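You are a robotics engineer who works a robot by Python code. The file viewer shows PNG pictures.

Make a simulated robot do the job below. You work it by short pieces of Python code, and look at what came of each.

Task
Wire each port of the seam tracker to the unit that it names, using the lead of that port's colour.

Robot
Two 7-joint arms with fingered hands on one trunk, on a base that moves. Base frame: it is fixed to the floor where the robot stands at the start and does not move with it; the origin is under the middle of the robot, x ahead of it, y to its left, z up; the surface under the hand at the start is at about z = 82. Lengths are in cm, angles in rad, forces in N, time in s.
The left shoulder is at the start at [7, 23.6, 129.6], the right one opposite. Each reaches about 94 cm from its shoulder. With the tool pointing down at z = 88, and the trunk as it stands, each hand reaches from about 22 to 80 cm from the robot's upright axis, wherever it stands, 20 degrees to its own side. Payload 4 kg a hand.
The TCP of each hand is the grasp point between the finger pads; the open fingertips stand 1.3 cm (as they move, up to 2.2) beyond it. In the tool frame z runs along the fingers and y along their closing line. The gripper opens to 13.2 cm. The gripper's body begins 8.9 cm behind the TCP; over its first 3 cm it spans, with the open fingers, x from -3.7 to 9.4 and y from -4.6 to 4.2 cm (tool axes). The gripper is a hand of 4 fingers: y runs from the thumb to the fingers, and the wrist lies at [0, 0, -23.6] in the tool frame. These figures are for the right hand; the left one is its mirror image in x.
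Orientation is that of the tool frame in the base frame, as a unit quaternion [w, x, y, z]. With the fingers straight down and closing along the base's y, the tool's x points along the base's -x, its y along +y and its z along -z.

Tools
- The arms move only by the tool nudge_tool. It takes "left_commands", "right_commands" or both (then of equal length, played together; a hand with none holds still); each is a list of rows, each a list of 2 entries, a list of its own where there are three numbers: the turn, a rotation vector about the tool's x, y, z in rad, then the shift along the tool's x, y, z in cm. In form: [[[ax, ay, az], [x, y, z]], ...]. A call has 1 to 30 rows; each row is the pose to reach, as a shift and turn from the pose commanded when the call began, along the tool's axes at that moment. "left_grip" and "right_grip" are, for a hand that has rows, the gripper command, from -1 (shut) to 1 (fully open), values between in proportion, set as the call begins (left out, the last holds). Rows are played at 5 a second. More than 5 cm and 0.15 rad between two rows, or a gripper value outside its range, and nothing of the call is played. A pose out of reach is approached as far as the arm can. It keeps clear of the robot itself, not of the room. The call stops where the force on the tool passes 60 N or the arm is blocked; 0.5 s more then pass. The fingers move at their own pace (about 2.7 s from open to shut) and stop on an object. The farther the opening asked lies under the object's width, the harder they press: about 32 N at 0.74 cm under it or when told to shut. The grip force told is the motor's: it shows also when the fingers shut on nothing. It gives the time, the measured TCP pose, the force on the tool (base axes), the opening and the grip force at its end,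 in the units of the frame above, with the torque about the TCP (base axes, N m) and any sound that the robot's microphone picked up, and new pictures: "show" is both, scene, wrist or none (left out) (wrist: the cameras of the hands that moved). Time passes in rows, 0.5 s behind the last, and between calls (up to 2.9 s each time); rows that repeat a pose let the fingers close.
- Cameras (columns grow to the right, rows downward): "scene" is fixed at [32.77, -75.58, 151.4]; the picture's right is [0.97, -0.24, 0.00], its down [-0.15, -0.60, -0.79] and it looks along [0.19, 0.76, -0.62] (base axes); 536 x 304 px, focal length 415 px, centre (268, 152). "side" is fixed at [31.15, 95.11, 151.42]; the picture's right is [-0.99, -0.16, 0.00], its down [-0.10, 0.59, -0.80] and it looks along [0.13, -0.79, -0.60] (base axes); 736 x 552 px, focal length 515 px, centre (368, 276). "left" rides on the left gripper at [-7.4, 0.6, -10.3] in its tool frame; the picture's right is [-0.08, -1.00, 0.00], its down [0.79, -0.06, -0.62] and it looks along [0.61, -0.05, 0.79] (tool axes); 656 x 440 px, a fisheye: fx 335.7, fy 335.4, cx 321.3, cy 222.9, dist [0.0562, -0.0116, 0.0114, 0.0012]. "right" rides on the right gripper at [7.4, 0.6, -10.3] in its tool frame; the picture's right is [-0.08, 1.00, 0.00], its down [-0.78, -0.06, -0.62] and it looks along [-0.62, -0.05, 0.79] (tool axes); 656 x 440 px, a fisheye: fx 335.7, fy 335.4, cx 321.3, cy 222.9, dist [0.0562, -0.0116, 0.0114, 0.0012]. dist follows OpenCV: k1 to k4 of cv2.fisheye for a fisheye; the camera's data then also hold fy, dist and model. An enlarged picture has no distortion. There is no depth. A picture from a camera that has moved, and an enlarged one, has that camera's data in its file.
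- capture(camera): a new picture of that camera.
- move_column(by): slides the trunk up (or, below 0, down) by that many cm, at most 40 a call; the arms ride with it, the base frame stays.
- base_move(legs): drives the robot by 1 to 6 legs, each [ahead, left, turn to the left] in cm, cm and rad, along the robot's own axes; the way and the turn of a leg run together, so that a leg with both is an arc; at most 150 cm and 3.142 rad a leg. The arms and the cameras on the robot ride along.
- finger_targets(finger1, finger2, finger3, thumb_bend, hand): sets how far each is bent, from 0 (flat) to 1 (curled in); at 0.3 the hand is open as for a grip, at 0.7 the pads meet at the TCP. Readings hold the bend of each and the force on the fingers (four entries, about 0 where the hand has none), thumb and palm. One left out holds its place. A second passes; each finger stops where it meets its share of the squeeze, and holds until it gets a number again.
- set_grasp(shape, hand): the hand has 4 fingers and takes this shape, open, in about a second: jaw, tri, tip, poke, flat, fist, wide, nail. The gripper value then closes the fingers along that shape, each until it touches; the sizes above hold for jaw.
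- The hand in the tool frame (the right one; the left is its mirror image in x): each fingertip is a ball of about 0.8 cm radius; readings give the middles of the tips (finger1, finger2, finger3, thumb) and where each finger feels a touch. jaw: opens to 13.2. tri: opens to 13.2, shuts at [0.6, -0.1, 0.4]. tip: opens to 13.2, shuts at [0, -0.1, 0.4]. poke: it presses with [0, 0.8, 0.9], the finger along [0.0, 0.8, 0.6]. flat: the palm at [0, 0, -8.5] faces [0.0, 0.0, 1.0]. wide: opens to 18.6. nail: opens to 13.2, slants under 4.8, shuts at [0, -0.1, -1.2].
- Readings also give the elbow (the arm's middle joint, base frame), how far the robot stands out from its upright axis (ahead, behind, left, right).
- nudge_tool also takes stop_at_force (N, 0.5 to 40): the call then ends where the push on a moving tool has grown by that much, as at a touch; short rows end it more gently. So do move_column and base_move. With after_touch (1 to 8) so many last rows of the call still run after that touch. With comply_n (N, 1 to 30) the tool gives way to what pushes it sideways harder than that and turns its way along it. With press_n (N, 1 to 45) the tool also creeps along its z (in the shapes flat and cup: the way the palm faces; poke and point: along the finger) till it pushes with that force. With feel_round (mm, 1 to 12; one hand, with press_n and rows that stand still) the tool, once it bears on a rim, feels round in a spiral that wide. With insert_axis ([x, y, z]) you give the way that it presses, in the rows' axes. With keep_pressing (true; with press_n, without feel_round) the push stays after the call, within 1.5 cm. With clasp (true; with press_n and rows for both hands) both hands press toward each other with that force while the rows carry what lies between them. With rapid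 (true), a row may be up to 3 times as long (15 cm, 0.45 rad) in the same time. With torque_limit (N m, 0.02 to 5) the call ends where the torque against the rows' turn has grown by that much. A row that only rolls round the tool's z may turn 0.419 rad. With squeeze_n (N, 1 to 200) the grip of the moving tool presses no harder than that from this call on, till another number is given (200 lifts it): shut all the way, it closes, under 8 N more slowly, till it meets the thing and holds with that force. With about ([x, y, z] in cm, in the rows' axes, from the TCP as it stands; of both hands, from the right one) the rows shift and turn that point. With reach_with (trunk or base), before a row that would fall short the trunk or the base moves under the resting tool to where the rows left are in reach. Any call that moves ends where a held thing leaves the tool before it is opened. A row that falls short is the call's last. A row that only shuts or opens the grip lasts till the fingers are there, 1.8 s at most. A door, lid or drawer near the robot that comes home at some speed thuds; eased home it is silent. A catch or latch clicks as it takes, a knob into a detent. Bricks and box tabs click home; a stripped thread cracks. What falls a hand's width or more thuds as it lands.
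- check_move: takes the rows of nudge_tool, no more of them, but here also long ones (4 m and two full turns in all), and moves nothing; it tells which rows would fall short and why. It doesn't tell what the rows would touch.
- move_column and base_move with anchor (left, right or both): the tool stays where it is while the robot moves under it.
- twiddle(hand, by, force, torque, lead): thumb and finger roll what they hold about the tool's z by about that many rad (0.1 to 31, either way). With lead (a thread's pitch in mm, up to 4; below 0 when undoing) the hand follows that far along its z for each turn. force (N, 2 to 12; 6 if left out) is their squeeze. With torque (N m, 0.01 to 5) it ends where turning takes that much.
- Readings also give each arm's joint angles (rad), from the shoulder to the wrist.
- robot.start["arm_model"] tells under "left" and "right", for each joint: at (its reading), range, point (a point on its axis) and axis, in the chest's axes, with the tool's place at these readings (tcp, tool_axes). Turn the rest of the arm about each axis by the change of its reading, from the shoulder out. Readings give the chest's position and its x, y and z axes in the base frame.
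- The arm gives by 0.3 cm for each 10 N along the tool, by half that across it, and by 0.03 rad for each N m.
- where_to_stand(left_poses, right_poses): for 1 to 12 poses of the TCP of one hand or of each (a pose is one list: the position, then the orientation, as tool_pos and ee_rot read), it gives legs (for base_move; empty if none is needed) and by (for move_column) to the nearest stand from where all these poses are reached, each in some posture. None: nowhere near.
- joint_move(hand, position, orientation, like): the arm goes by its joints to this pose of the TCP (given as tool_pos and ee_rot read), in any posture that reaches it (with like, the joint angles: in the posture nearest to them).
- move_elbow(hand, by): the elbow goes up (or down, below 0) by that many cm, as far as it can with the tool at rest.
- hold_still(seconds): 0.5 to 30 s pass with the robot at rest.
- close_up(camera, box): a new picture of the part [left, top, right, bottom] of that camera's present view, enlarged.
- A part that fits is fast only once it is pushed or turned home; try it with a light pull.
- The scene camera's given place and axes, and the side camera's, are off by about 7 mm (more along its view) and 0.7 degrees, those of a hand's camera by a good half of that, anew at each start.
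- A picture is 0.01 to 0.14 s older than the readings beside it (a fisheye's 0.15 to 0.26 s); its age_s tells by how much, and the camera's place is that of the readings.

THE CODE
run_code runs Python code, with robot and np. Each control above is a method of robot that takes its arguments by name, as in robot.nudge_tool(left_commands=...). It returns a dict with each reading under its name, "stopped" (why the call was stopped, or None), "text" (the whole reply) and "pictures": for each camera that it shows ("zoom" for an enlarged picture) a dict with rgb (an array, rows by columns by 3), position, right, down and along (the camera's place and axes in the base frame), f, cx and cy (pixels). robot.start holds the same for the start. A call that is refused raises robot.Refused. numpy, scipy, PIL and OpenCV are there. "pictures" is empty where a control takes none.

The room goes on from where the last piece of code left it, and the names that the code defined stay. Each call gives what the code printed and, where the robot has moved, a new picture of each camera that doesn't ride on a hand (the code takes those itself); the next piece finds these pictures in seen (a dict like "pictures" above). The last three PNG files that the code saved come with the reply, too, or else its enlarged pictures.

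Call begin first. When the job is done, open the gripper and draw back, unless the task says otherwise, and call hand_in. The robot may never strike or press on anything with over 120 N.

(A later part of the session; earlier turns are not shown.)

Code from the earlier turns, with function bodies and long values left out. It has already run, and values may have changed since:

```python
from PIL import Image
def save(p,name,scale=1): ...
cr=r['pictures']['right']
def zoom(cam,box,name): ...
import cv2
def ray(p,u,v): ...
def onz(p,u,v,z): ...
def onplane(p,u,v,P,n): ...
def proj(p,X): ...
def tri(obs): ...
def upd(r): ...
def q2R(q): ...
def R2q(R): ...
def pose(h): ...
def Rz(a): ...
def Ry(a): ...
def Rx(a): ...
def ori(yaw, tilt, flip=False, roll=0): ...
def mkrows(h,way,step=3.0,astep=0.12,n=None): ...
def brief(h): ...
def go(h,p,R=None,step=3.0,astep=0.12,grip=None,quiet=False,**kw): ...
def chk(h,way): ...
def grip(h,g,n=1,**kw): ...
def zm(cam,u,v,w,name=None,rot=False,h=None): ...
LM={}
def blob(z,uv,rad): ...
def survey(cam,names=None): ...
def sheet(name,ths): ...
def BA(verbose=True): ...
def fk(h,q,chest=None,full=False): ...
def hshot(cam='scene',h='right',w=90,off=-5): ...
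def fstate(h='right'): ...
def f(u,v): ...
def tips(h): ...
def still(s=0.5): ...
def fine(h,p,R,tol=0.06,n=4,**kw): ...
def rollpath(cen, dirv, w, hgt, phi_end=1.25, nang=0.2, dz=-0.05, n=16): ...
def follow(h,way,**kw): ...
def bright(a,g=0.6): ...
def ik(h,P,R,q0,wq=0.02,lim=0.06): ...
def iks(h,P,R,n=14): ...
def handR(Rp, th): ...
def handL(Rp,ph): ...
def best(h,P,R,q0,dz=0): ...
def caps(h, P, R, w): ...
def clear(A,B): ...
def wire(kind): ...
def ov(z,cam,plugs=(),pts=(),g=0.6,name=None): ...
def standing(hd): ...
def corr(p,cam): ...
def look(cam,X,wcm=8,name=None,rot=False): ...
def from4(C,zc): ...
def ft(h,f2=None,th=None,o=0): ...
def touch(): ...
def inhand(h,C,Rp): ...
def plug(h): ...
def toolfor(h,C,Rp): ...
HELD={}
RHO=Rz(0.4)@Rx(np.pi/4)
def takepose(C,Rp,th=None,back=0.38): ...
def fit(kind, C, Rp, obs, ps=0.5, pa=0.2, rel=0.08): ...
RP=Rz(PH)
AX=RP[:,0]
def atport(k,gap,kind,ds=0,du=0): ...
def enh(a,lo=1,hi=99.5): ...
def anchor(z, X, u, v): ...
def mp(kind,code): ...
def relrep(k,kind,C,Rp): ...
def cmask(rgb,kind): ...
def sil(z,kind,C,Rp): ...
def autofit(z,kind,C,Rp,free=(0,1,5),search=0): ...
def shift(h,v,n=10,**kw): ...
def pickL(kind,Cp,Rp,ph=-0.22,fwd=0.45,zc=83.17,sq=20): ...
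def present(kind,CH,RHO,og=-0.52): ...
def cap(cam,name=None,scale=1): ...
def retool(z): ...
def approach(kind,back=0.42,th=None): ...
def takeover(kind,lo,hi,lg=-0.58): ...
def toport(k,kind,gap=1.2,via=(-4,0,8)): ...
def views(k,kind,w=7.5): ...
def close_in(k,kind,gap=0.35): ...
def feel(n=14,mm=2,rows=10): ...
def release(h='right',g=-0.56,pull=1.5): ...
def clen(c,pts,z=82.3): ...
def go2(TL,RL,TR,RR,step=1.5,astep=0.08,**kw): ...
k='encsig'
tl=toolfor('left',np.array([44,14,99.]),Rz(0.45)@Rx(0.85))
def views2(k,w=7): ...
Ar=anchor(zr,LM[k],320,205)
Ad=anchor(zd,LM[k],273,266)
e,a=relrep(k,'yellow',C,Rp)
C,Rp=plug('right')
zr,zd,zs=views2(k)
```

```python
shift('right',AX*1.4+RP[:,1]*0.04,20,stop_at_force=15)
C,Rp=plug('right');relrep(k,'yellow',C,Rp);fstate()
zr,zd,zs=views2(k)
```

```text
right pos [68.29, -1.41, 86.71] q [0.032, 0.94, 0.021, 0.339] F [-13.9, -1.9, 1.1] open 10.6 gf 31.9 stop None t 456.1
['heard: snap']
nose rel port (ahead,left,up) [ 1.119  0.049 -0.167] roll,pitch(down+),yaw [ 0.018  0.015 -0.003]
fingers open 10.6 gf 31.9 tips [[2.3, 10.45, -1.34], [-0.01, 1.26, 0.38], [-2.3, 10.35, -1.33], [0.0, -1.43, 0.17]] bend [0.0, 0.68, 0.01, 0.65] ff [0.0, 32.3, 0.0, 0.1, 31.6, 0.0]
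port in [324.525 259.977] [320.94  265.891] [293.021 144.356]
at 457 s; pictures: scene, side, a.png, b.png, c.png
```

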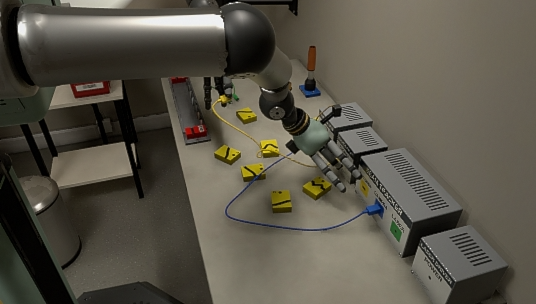

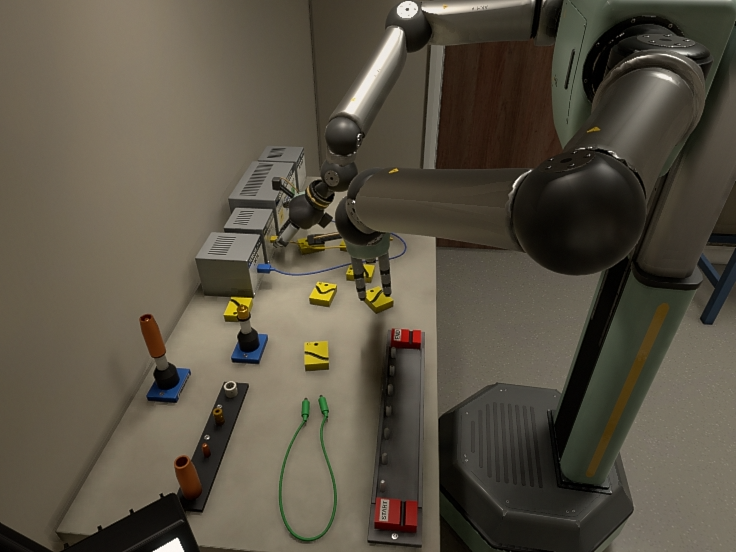

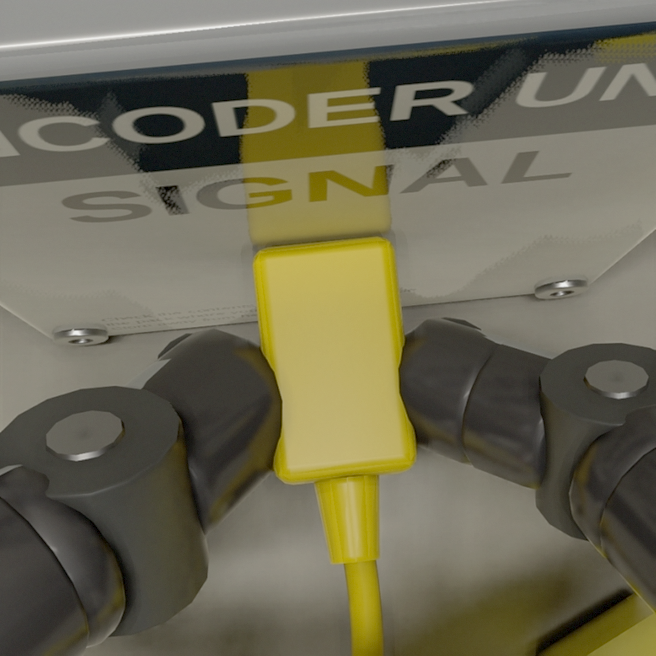

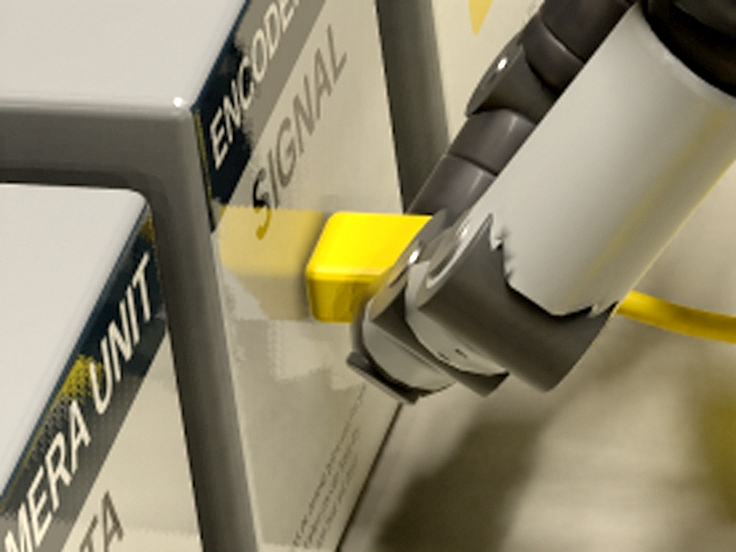

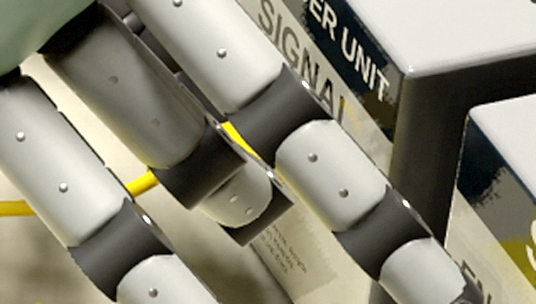

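```python
release()
go('right',[56,-16,104],handR(Rz(0.2),0.6),step=2);go('right',[52,-22,104],handR(RHO,0.7),step=2)
zs=look('scene',[52,6,86],26,'a.png')
zr,zl=present('yellow',np.array([52,0,98.]),RHO)
```

```text
pull 2.9 moved -0.28
tip open 2.96 gf 0.0 tips [[2.3, 10.3, -1.21], [-0.01, 2.27, 0.5], [-2.3, 10.35, -1.33], [-0.02, -2.32, 0.33]] bend [0.01, 0.61, 0.0, 0.61] ff [0.1, 0.0, 0.1, 0.0, 0.1, 0.1]
right pos [66.68, -1.53, 89.9] q [0.031, 0.939, 0.02, 0.342] F [-0.6, 0.0, -0.5] open 2.94 gf 0.2 stop None t 465.6
right pos [64.56, -1.12, 93.96] q [0.031, 0.939, 0.02, 0.342] F [0.0, 0.9, 1.4] open 2.94 gf 0.1 stop None t 466.7
right pos [56.41, -16.13, 104.1] q [-0.029, 0.95, 0.094, 0.296] F [0.2, -0.3, -0.3] open 2.94 gf 0.1 stop None t 469.3
right pos [51.73, -22.0, 104.03] q [-0.414, 0.877, 0.043, 0.239] F [-0.3, -0.9, -0.5] open 2.94 gf 0.0 stop None t 472.0
every row is in reach
left pos [52.63, 0.74, 98.49] q [-0.007, -0.086, 0.887, -0.453] F [-0.3, 0.7, -0.8] open 10.31 gf 17.9 stop None t 474.7
every row is in reach
right pos [49.99, -3.98, 100.7] q [-0.417, 0.876, 0.047, 0.236] F [0.2, 0.3, -0.4] open 3.19 gf 0.1 stop None t 479.4
[1.504, 1.012, -2.019, 2.176, -0.141, -0.166, -2.407]
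at 480 s; pictures: scene, side, a.png, b.png, c.png
```

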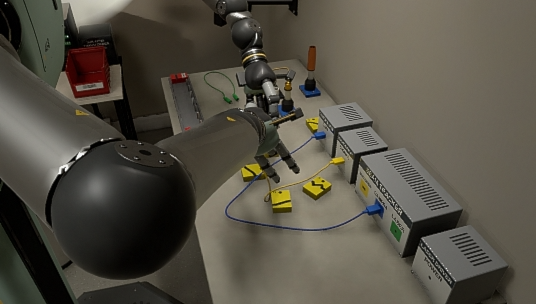

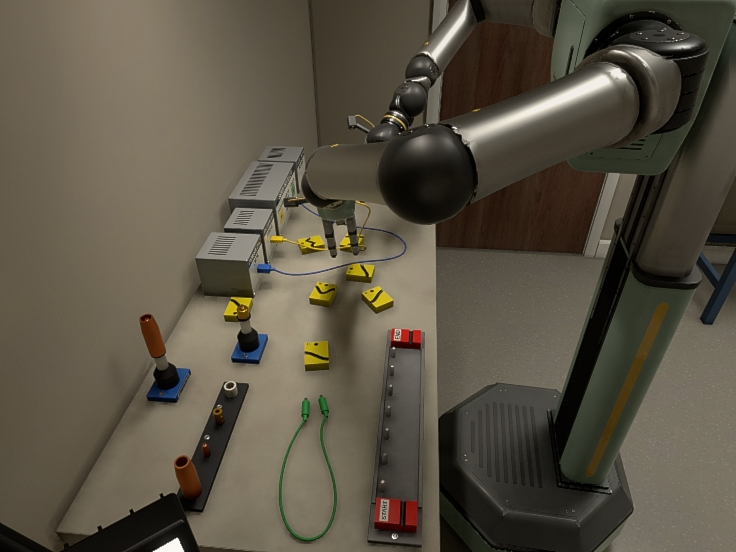

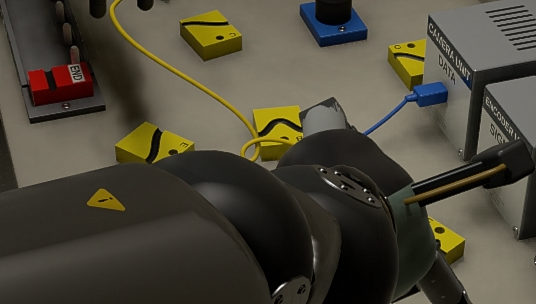

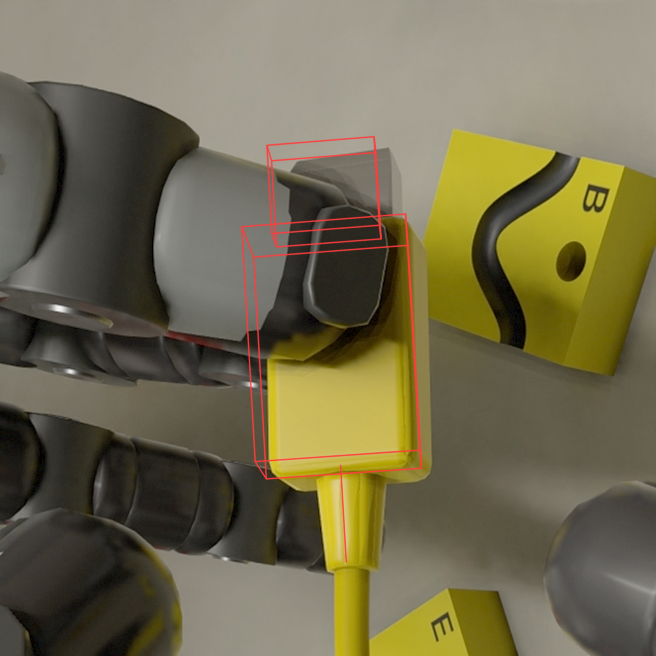

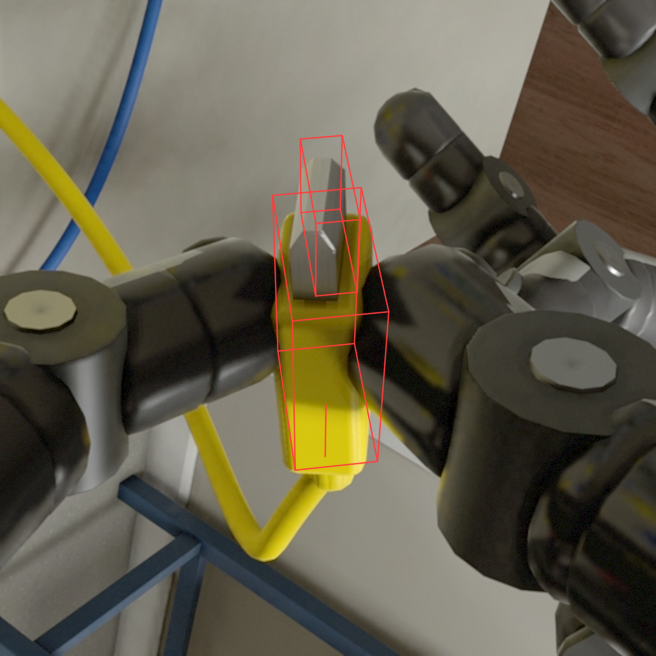

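```python
C,Rp=plug('left')
C,Rp=fit('yellow',C,Rp,[(zr,[(('r',1,1),267,477),(('r',-1,1),414,467),(('f',-1,1),408,213),(('f',-1,-1),426,248),(('c',-1,1),390,153),(('c',1,1),291,165),(('e',0,0),352,568),(('r',1,-1),283,492),(('r',-1,-1),433,479)]),
 (zl,[(('r',1,-1),284,469),(('r',1,1),364,476),(('t',1,0),313,229),(('t',-1,0),325,158),(('f',-1,-1),286,212),(('f',-1,1),373,217),(('b',1,-1),293,294),(('b',1,1),337,298),(('f',1,-1),271,309),(('f',1,1),363,316)])],rel=0.06,pa=0.4)
HELD['left']=inhand('left',C,Rp);print(HELD['left'])
ov(zr,'right',[('yellow',C,Rp)],name='a.png');ov(zl,'left',[('yellow',C,Rp)],name='b.png')
Cb=atport('encsig',-1.0,'yellow')
zd=look('side',Cb,5);Image.fromarray(enh(zd['rgb'])).save('c.png')
T,R=takepose(C,Rp,back=0.42);print(clear(caps('left',*pose('left'),0.5),caps('right',T,R,2.9)))
```

```text
shift(a,s,u) [-0.129 -0.133  0.084] turn [-0.218  0.033 -0.039] off [-0.156  0.011 -0.033] rms 0.06
(array([ 0.644, -0.133,  1.057]), array([[-0.969,  0.23 , -0.093],
       [ 0.113,  0.073, -0.991],
       [-0.221, -0.97 , -0.097]]))
[(0.36, 't1', 't0'), (0.4, 't0', 't0'), (0.43, 't1', 't1')]
at 480 s; pictures: a.png, b.png, c.png
```

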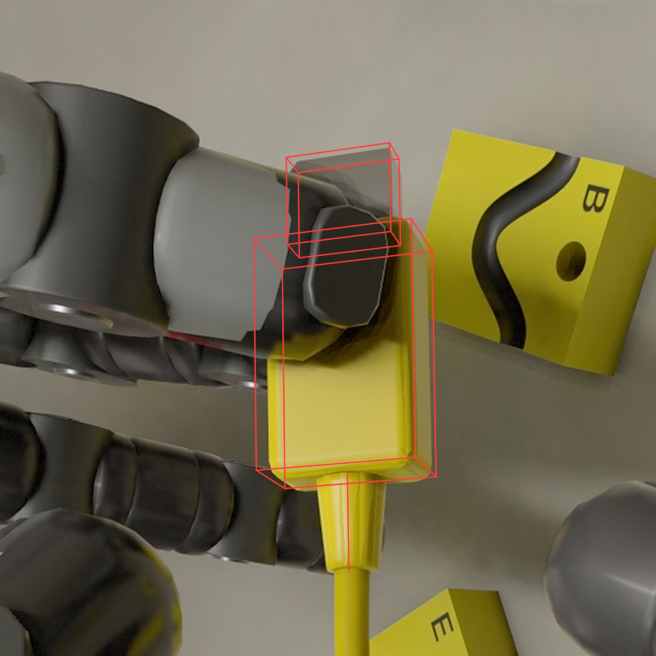

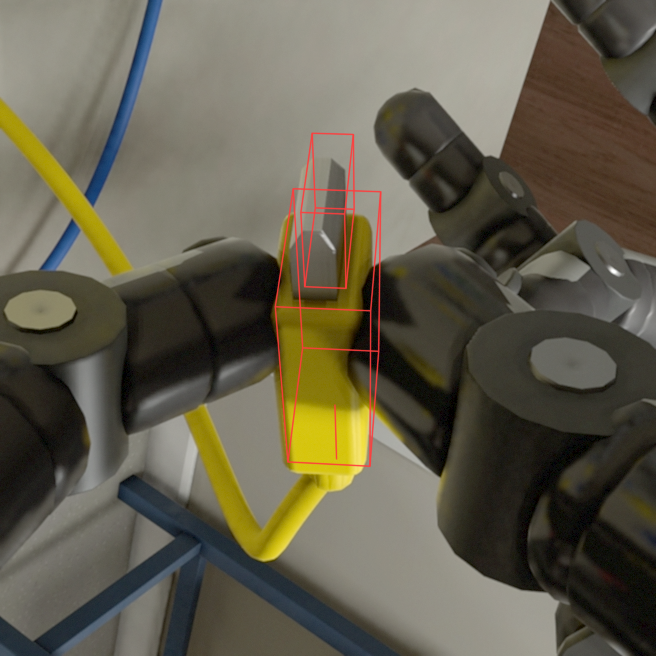

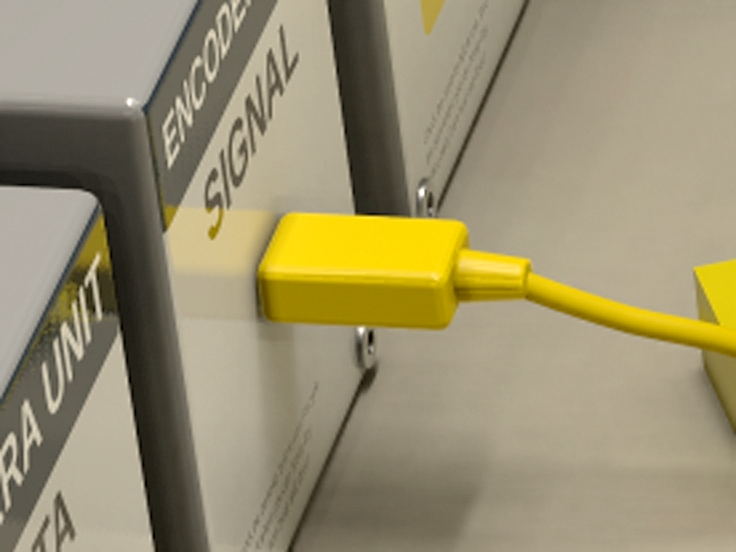

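```python
T,R=toolfor('left',np.array([52,0,98.]),RHO);go('left',T,R,step=0.5,astep=0.04);still()
grip('right',-0.58,2)
zr,zl=approach('yellow',back=0.38)
```

```text
left pos [52.45, 0.85, 98.68] q [-0.017, -0.094, 0.933, -0.346] F [0.2, -0.1, -0.5] open 10.31 gf 18.2 stop None t 482.0
[(0.33, 't1', 't0'), (0.35, 't0', 't0'), (0.37, 't1', 't1')]
right pos [50.58, -1.94, 99.45] q [-0.418, 0.875, 0.039, 0.24] F [0.1, -0.9, 0.0] open 2.81 gf 0.0 stop None t 485.5
right pos [51.45, -0.52, 98.37] q [-0.419, 0.875, 0.039, 0.241] F [0.0, -0.5, 0.1] open 2.81 gf 0.1 stop None t 487.7
['left_touch: [-, [0.06, 0.47, 0.41], -, [0.11, -0.5, 0.27]]']
[array([-0.28, -1.99,  0.04]), array([-0.4 ,  2.43,  0.16])]
at 488 s; pictures: scene, side, a.png, b.png
```

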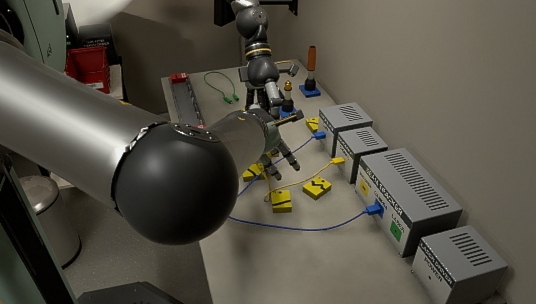

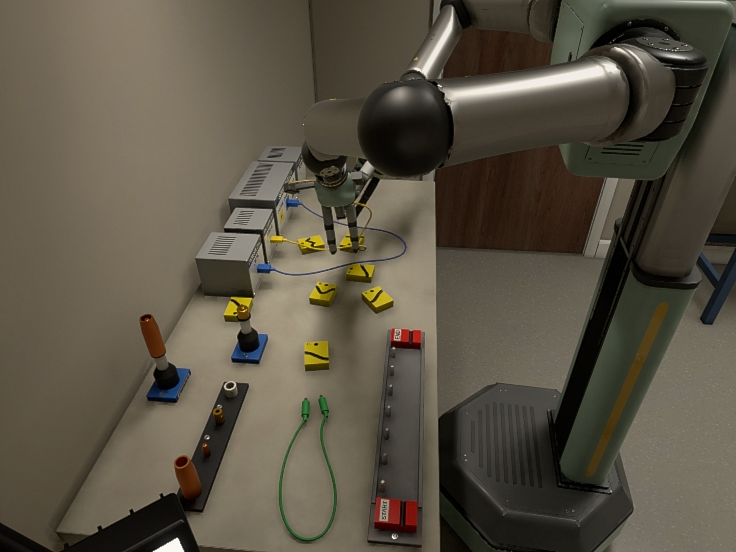

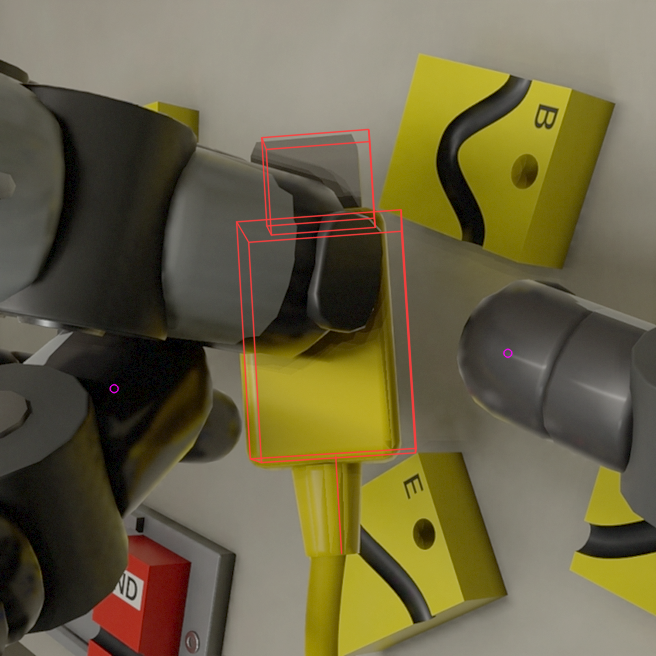

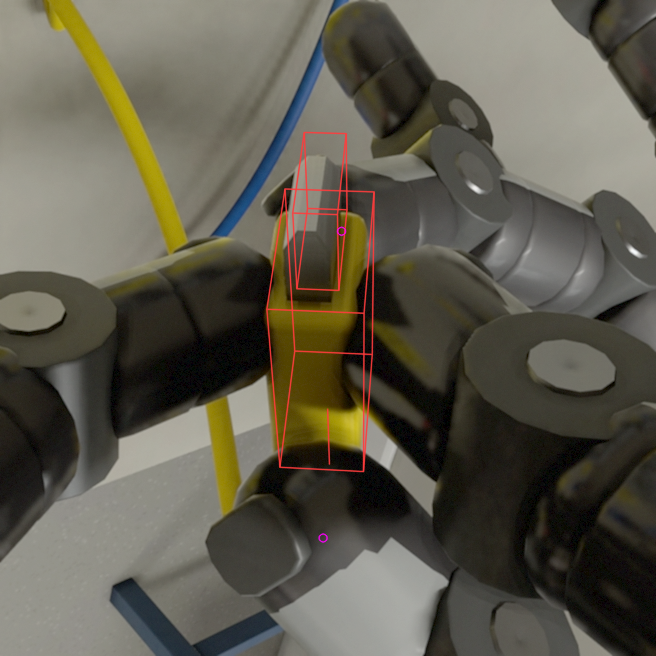

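```python
C,Rp=plug('left');shift('right',Rp[:,1]*0.08-Rp[:,2]*0.14-Rp[:,0]*0.05,2)
zr,zl=takeover('yellow',1.1,1.9,lg=-0.64)
C,Rp=plug('right');ov(zl,'left',[('yellow',C,Rp)],name='b.png');touch()
```

```text
right pos [51.28, -0.43, 98.07] q [-0.417, 0.875, 0.039, 0.241] F [-0.7, -1.0, -0.7] open 2.81 gf 0.0 stop None t 489.0
tip open 1.35 gf 14.4 tips [[2.43, 8.75, 0.05], [0.0, 1.35, 0.47], [-2.26, 8.87, -0.21], [-0.07, -1.54, 0.37]] bend [0.18, 0.67, 0.15, 0.65] ff [0.1, 12.5, 0.0, 0.1, 12.9, 0.0]
[0.8, 1.3, 0.2]
fingers open 10.64 gf 28.6 tips [[2.34, 10.41, -1.29], [0.0, 1.35, 0.47], [-2.28, 10.25, -1.26], [0.02, -1.47, 0.3]] bend [0.0, 0.68, 0.0, 0.66] ff [0.0, 28.6, 0.0, 0.0, 28.6, 0.0]
['right_touch: [-, [-0.02, 0.71, 0.38], -, [-0.04, -0.86, 0.35]]']
at 498 s; pictures: scene, side, c.png, b.png
```

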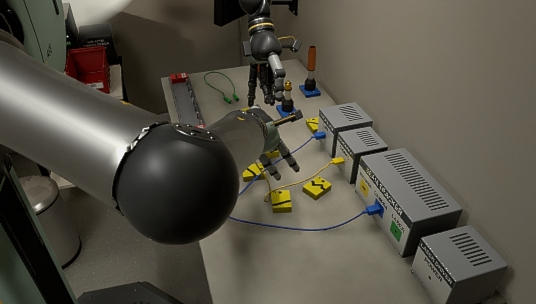

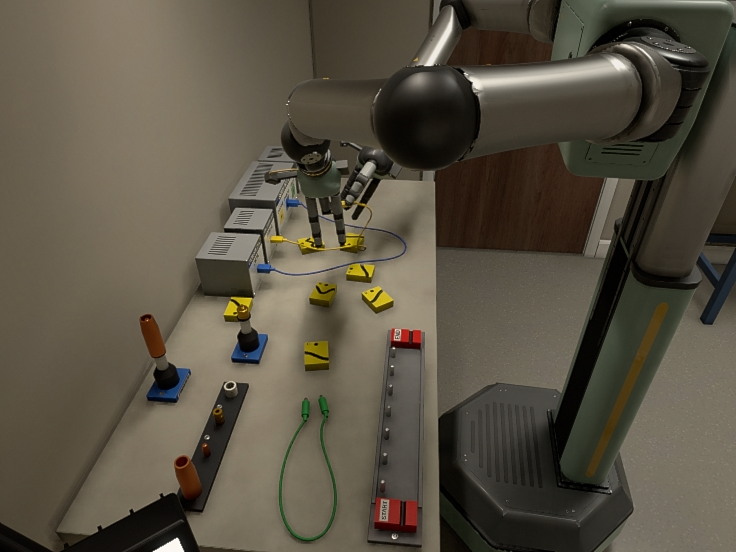

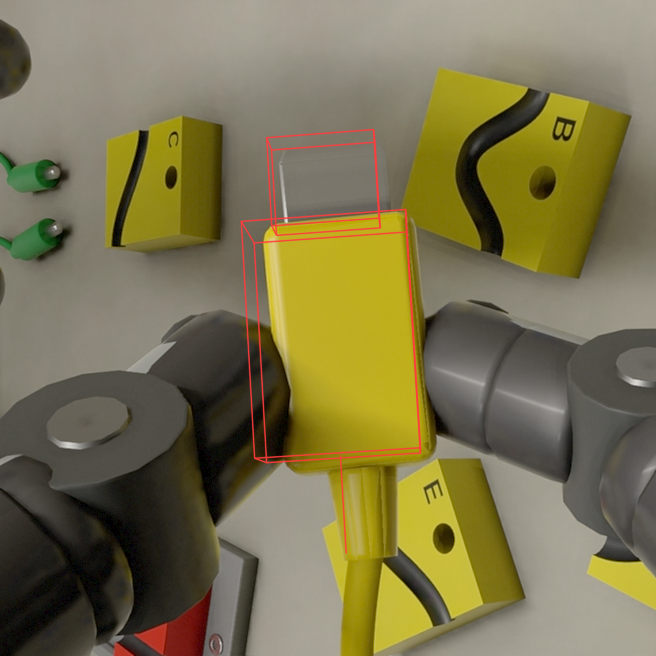

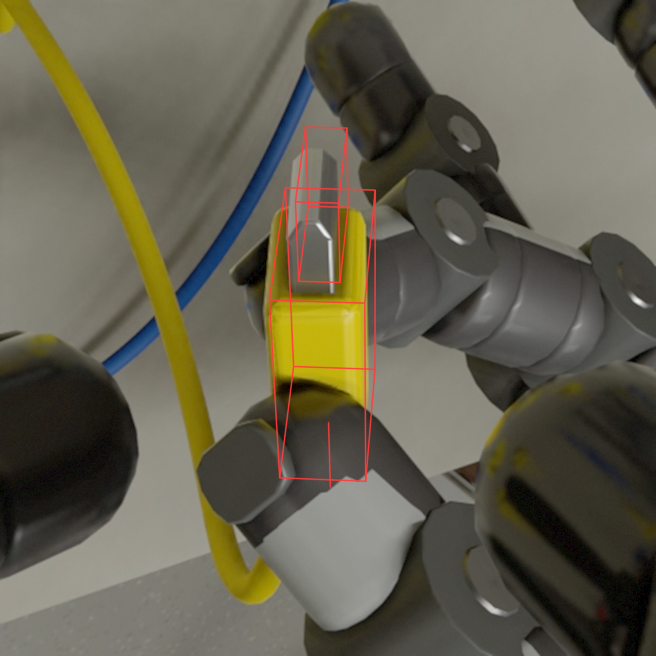

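```python
C,Rp=fit('yellow',C,Rp,[(zr,[(('r',1,1),285,473),(('r',-1,1),437,461),(('f',-1,1),413,209),(('f',1,1),262,227),(('c',1,1),278,163),(('c',-1,1),385,153),(('e',0,0),372,557)]),
 (zl,[(('t',1,0),310,222),(('t',-1,0),314,149),(('f',-1,-1),275,207),(('f',-1,1),365,209),(('b',1,-1),290,290),(('b',1,1),334,293),(('f',1,-1),266,306),(('f',1,1),364,309)])],rel=0.1)
HELD['right']=inhand('right',C,Rp);print(HELD['right'])
P,_=pose('left');go('left',P+[-4,10,3],None,step=2);go('left',[42,24,104],ori(0.3,-0.1),step=2)
k='yel'
toport(k,'yellow',gap=1.0,via=(-5,0,9))
zr,zd,zs=views2(k)
```

```text
shift(a,s,u) [-0.097 -0.185 -0.059] turn [ 0.037 -0.002  0.033] off [-0.162 -0.009  0.006] rms 0.054
(array([0.399, 0.089, 0.502]), array([[ 0.764, -0.003,  0.645],
       [-0.035, -0.999,  0.036],
       [ 0.644, -0.05 , -0.763]]))
left pos [50.19, 15.22, 105.76] q [-0.017, -0.092, 0.933, -0.347] F [0.8, 0.0, 0.2] open 2.63 gf 0.0 stop None t 499.7
left pos [42.02, 23.99, 103.89] q [-0.05, -0.151, 0.987, -0.011] F [-0.5, -0.2, 0.5] open 2.64 gf 0.2 stop None t 501.5
right pos [62.02, -12.25, 95.88] q [0.012, 0.937, 0.021, 0.348] F [-0.3, 1.0, -0.1] open 10.66 gf 29.1 stop None t 504.4
right pos [66.05, -12.15, 87.22] q [0.012, 0.939, 0.02, 0.343] F [0.2, 0.1, -0.8] open 10.66 gf 29.1 stop None t 509.2
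right pos [66.84, -12.29, 86.76] q [0.012, 0.939, 0.021, 0.343] F [-0.2, 0.1, -0.4] open 10.66 gf 28.3 stop None t 510.3
[1.546, 0.419, -2.15, 1.616, -0.672, -0.695, -2.115] [39.97, -35.33, 127.99]
port in [315.828 184.04 ] [267.653 278.063] [337.995 132.823]
at 511 s; pictures: scene, side, a.png, b.png, c.png
```

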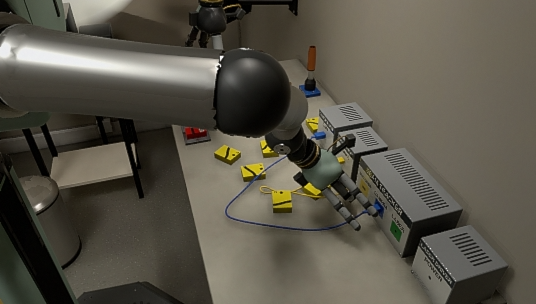

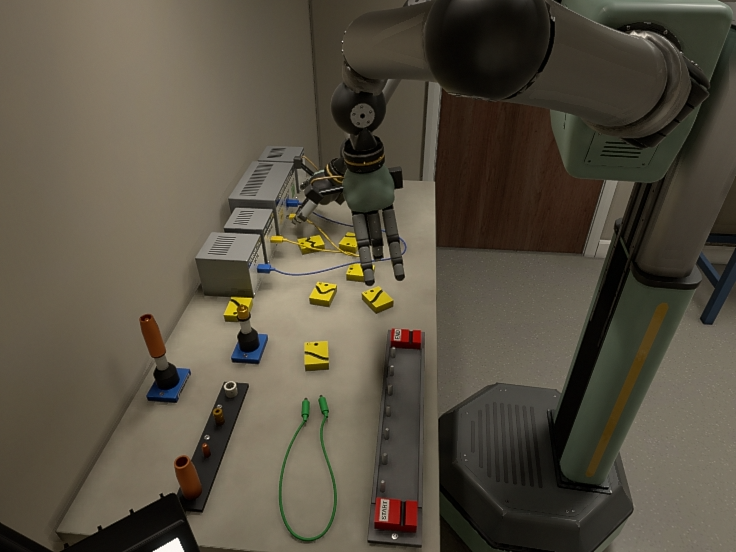

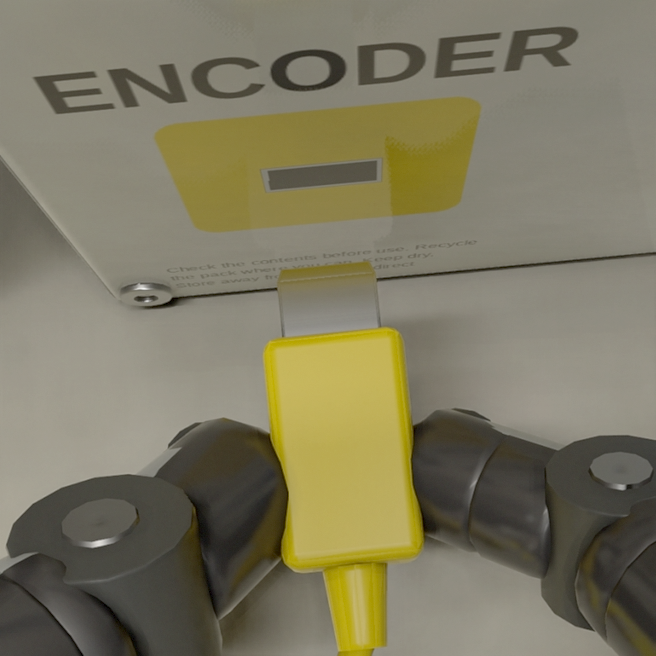

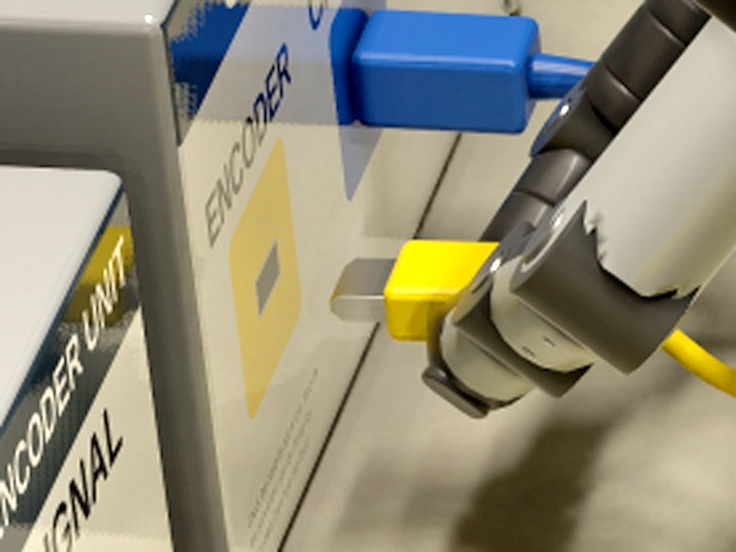

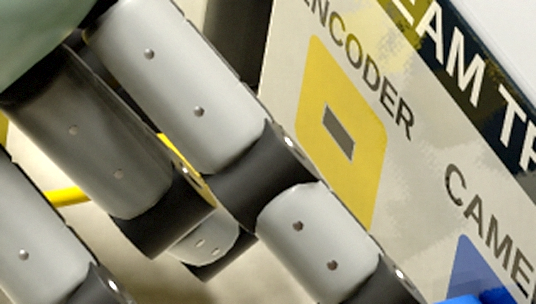

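```python
C,Rp=plug('right')
Ar=anchor(zr,LM[k],322,174);Ad=anchor(zd,LM[k],268,278)
C,Rp=fit('yellow',C,Rp,[(Ar,[(('c',1,1),277,283),(('c',-1,1),377,274),(('f',1,1),262,341),(('f',-1,1),401,326),(('r',1,1),282,568),(('r',-1,1),425,555),(('e',0,0),363,649)]),
 (Ad,[(('c',1,1),338,294),(('c',1,-1),343,320),(('c',-1,1),356,258),(('t',1,0),330,304),(('f',1,1),384,293),(('f',1,-1),391,340),(('f',-1,1),405,239)])],rel=0.02,pa=0.04)
relrep(k,'yellow',C,Rp);HELD['right']=inhand('right',C,Rp)
C,Rp=close_in(k,'yellow',0.3)
zr,zd,zs=views2(k)
```

```text
anchor shift [-0.106  0.081 -0.042]
anchor shift [ 0.005  0.002 -0.   ]
shift(a,s,u) [-0.061  0.11  -0.173] turn [ 0.028 -0.003  0.004] off [0.033 0.005 0.002] rms 0.046
nose rel port (ahead,left,up) [-1.155  0.068 -0.074] roll,pitch(down+),yaw [ 0.028 -0.001  0.006]
right pos [67.79, -12.4, 86.8] q [0.028, 0.939, 0.025, 0.341] F [0.0, 0.0, 1.0] open 10.66 gf 28.9 stop None t 513.8
nose rel port (ahead,left,up) [-0.203 -0.088 -0.029] roll,pitch(down+),yaw [-0.004  0.004  0.   ]
port in [314.887 213.237] [283.653 278.063] [317.795 143.023]
at 515 s; pictures: scene, side, a.png, b.png, c.png
```

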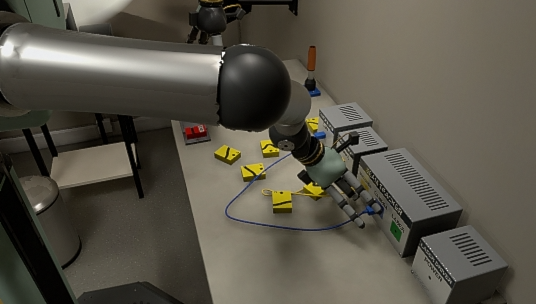

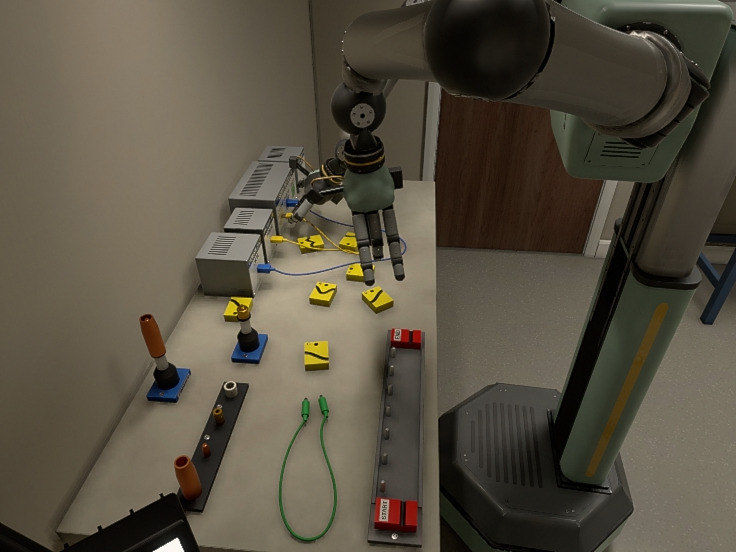

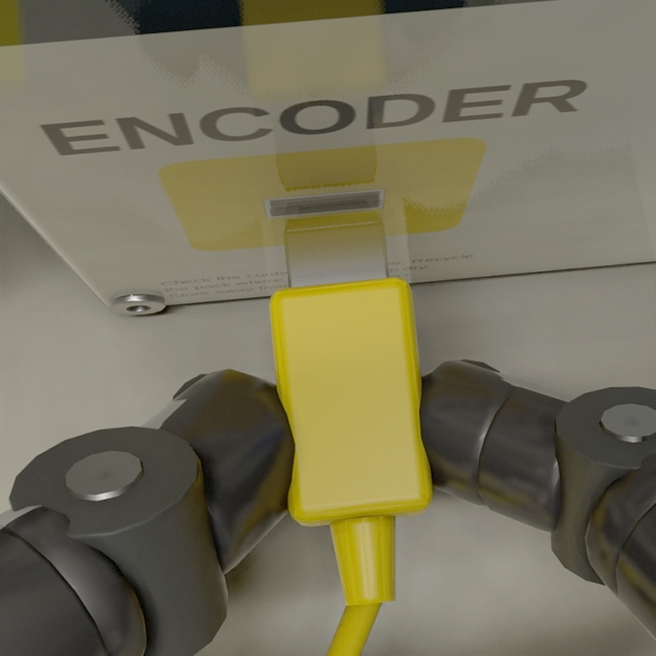

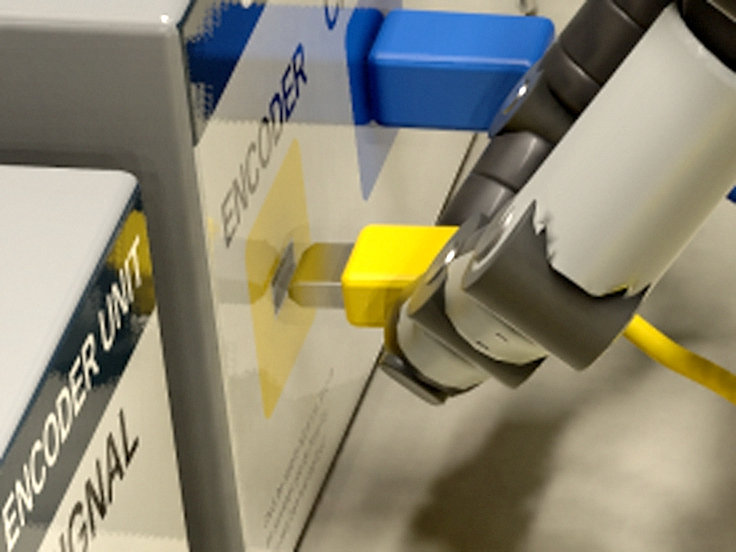

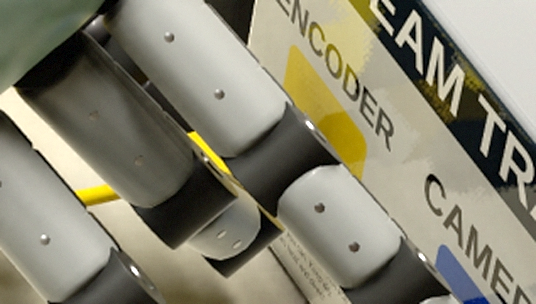

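```python
C,Rp=plug('right')
Ar=anchor(zr,LM[k],324,203);Ad=anchor(zd,LM[k],284,278)
C,Rp=fit('yellow',C,Rp,[(Ar,[(('c',1,1),284,231),(('c',-1,1),384,222),(('f',1,1),269,291),(('f',-1,1),409,276),(('r',1,1),289,523),(('r',-1,1),433,508),(('e',0,0),371,601)]),
 (Ad,[(('c',1,1),296,281),(('c',1,-1),301,306),(('c',-1,1),314,243),(('t',1,0),288,291),(('f',1,1),341,279),(('f',1,-1),348,326),(('f',-1,1),363,225)])],rel=0.02,pa=0.03)
e,a=relrep(k,'yellow',C,Rp);HELD['right']=inhand('right',C,Rp)
shift('right',-RP[:,1]*e[1]-RP[:,2]*e[2],2)
shift('right',AX*1.0,14,stop_at_force=5)
C,Rp=plug('right');relrep(k,'yellow',C,Rp);fstate()
zr,zd,zs=views2(k)
```

```text
anchor shift [-0.111  0.116 -0.038]
anchor shift [ 0.005  0.002 -0.   ]
shift(a,s,u) [0.013 0.004 0.059] turn [ 0.014 -0.005  0.001] off [0.014 0.003 0.002] rms 0.048
nose rel port (ahead,left,up) [-0.19  -0.081  0.042] roll,pitch(down+),yaw [ 0.01  -0.001  0.002]
right pos [67.72, -12.18, 86.54] q [0.028, 0.939, 0.024, 0.341] F [0.6, -0.2, 0.0] open 10.66 gf 28.8 stop None t 515.2
right pos [68.18, -12.22, 86.7] q [0.028, 0.939, 0.024, 0.341] F [-0.8, -0.2, 0.1] open 10.65 gf 28.8 stop stopped in row 12 (right hand): the force on the tool changed by as much as was asked; the commanded pose now lies on the row's line, as far along as the tool got t 518.3
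nose rel port (ahead,left,up) [ 0.211  0.064 -0.058] roll,pitch(down+),yaw [ 0.01  -0.001  0.002]
fingers open 10.65 gf 28.8 tips [[2.34, 10.41, -1.29], [0.0, 1.35, 0.47], [-2.28, 10.25, -1.26], [-0.01, -1.53, 0.27]] bend [0.0, 0.67, 0.0, 0.66] ff [0.0, 29.5, 0.0, 0.0, 29.7, 0.0]
port in [322.657 227.884] [299.653 278.063] [307.595 143.023]
at 518 s; pictures: scene, side, a.png, b.png, c.png
```

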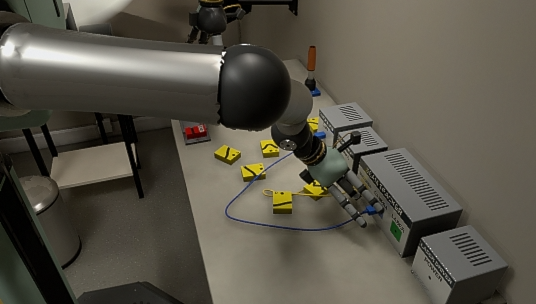

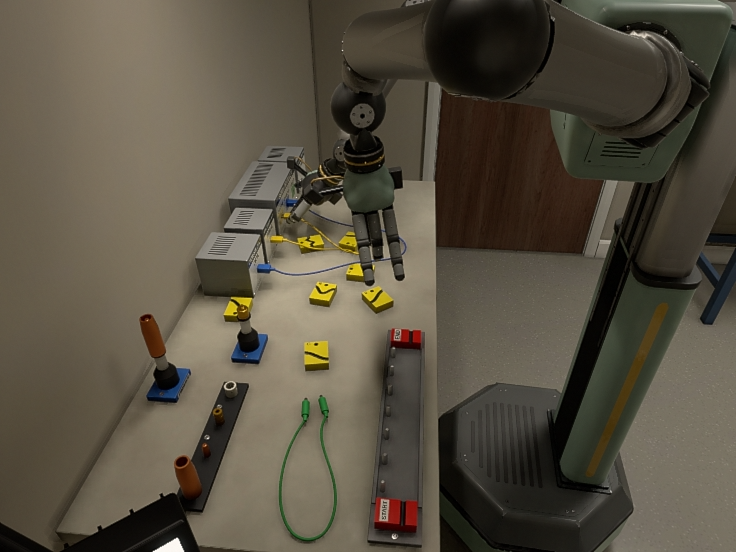

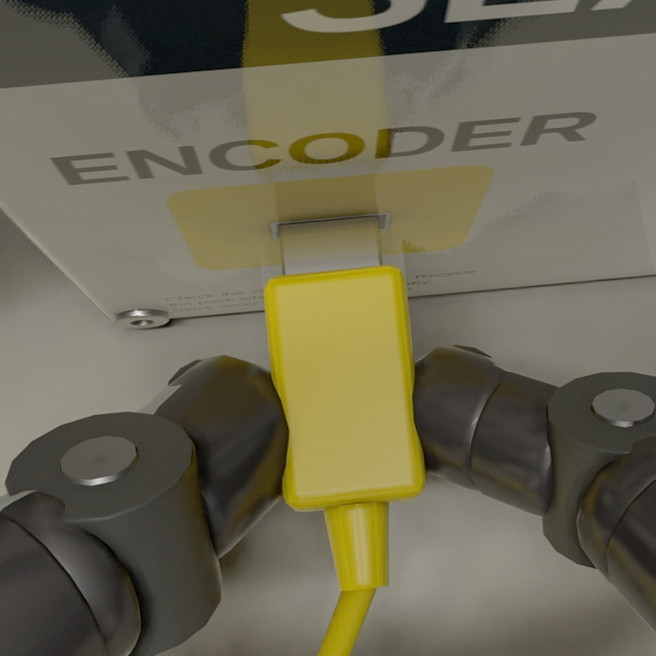

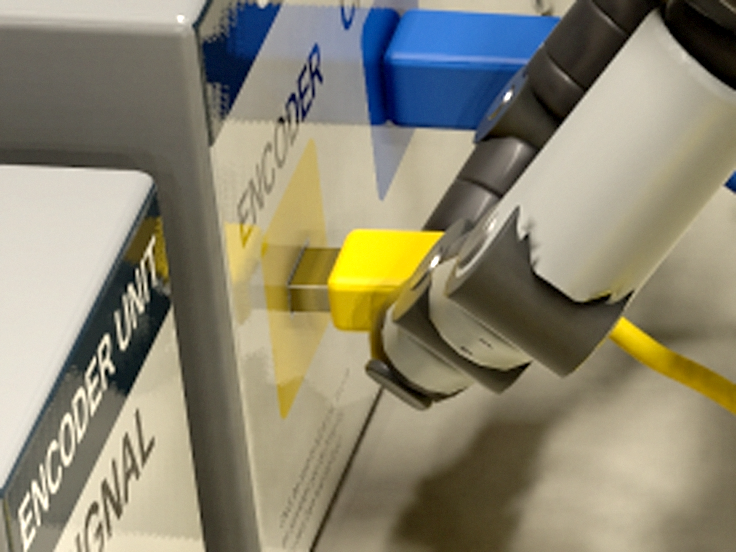

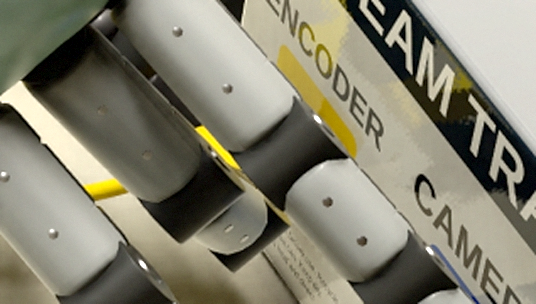

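```python
r=shift('right',AX*1.4,20,stop_at_force=15)
C,Rp=plug('right');e,a=relrep(k,'yellow',C,Rp);fstate()
zr=look('right',C+AX,7,'a.png')
if 'snap' in r['text'] and e[0]>0.85:
    release()
    go('right',[58,-12,102],handR(Rz(0.1),0.5),step=2);still()
    cap('right','b.png')
    zd=look('side',[62,-6,84],22);ov(zd,'side',[],[LM['F'],LM['D'],LM['A'],LM['B']],name='c.png')
```

```text
right pos [69.05, -12.16, 86.63] q [0.029, 0.94, 0.026, 0.339] F [-14.2, -1.1, 0.6] open 10.61 gf 31.8 stop None t 522.5
['heard: snap']
nose rel port (ahead,left,up) [ 1.081  0.076 -0.142] roll,pitch(down+),yaw [0.007 0.004 0.005]
fingers open 10.61 gf 31.8 tips [[2.34, 10.41, -1.29], [0.0, 1.35, 0.47], [-2.28, 10.25, -1.26], [-0.01, -1.42, 0.19]] bend [0.0, 0.67, 0.0, 0.66] ff [0.0, 31.8, 0.0, 0.1, 32.6, 0.0]
pull 2.7 moved -0.19
tip open 2.89 gf 0.1 tips [[2.2, 10.26, -1.21], [-0.04, 2.31, 0.54], [-2.31, 10.31, -1.16], [0.05, -2.37, 0.32]] bend [0.0, 0.61, 0.01, 0.62] ff [0.0, 0.1, 0.1, 0.0, 0.0, 0.0]
right pos [67.43, -12.2, 89.88] q [0.028, 0.939, 0.024, 0.342] F [-0.1, 0.0, 0.3] open 2.89 gf 0.1 stop None t 531.1
right pos [65.68, -11.86, 94.15] q [0.028, 0.939, 0.025, 0.342] F [0.4, 0.2, 0.9] open 2.89 gf 0.0 stop None t 532.9
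right pos [57.66, -12.14, 101.87] q [-0.012, 0.967, 0.046, 0.25] F [-0.2, 0.1, 0.7] open 2.89 gf 0.0 stop None t 534.7
at 535 s; pictures: scene, side, a.png, b.png, c.png
```

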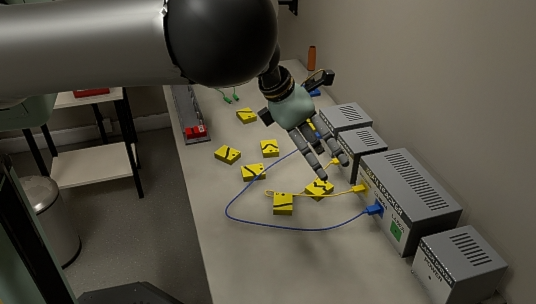

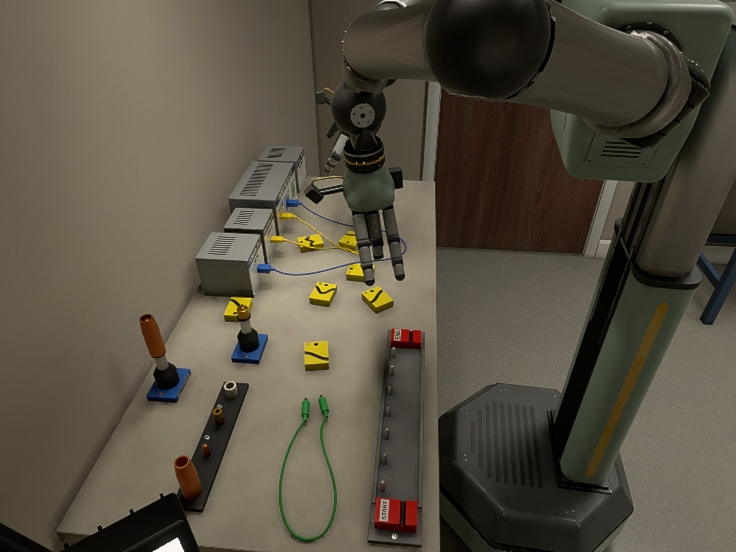

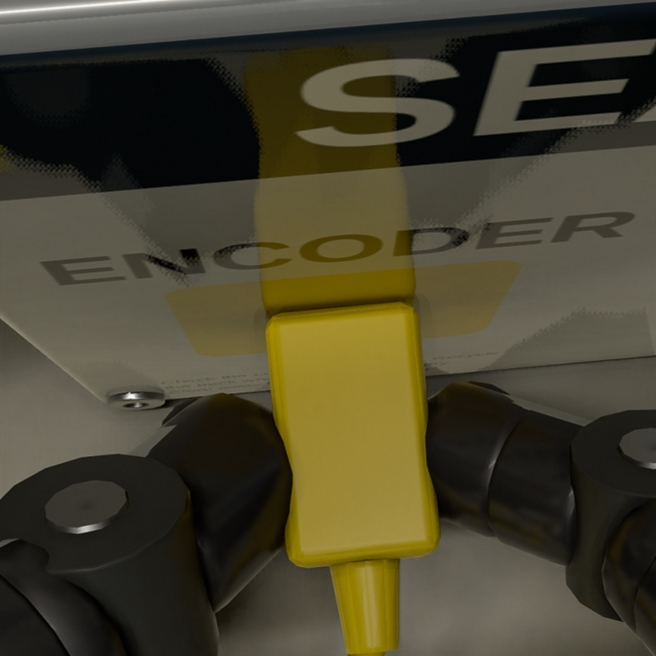

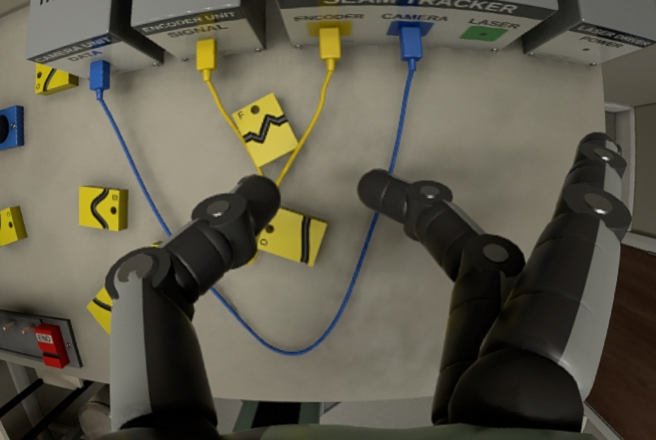

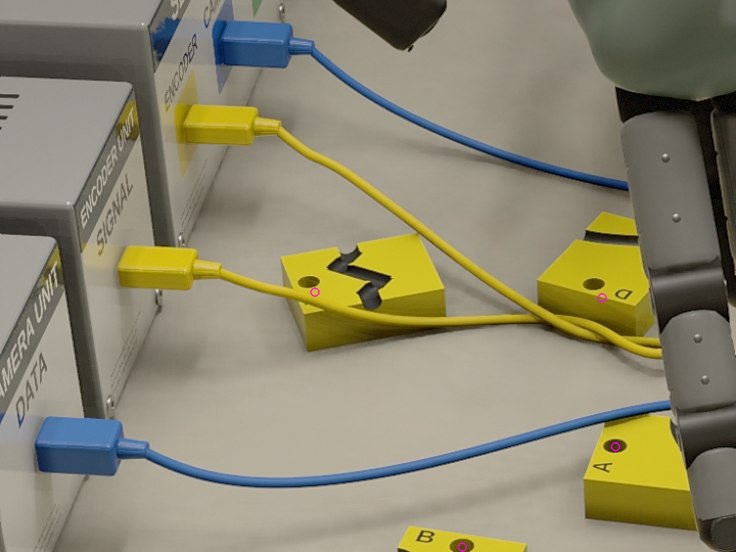

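```python
def rect(c,x0,x1,y0,y1,z=83.82,s=20):
    xs=np.arange(x1,x0,-1/s);ys=np.arange(y1,y0,-1/s);X,Y=np.meshgrid(xs,ys,indexing='ij')
    D=np.stack([X,Y,np.full_like(X,z)],-1)-c['position'];a,b,cc=D@c['right'],D@c['down'],D@c['along']
    if c.get('model')=='fisheye':
        r=np.hypot(a,b);th=np.arctan2(r,cc);kk=c['dist'];td=th*(1+kk[0]*th**2+kk[1]*th**4+kk[2]*th**6+kk[3]*th**8);u=c['cx']+c['f']*td*a/r;v=c['cy']+c['fy']*td*b/r
    else: u=c['cx']+c['f']*a/cc;v=c['cy']+c['f']*b/cc
    return bright(cv2.remap(c['rgb'],u.astype(np.float32),v.astype(np.float32),cv2.INTER_CUBIC),0.7)
go('right',[46,-8,106],handR(Rz(0.1),0.7),step=2,grip=0.3);grip('right',0.3,2);still()
cn=corr(cap('right','b.png'),'right')
Image.fromarray(np.hstack([rect(corr(cr,'right'),42,70,-14,8),rect(cn,42,70,-14,8)])).save('a.png')
```

```text
right pos [46.02, -7.85, 105.98] q [-0.016, 0.938, 0.046, 0.342] F [0.1, -0.4, 0.8] open 8.44 gf 0.1 stop None t 537.1
at 538 s; pictures: scene, side, b.png, a.png
```

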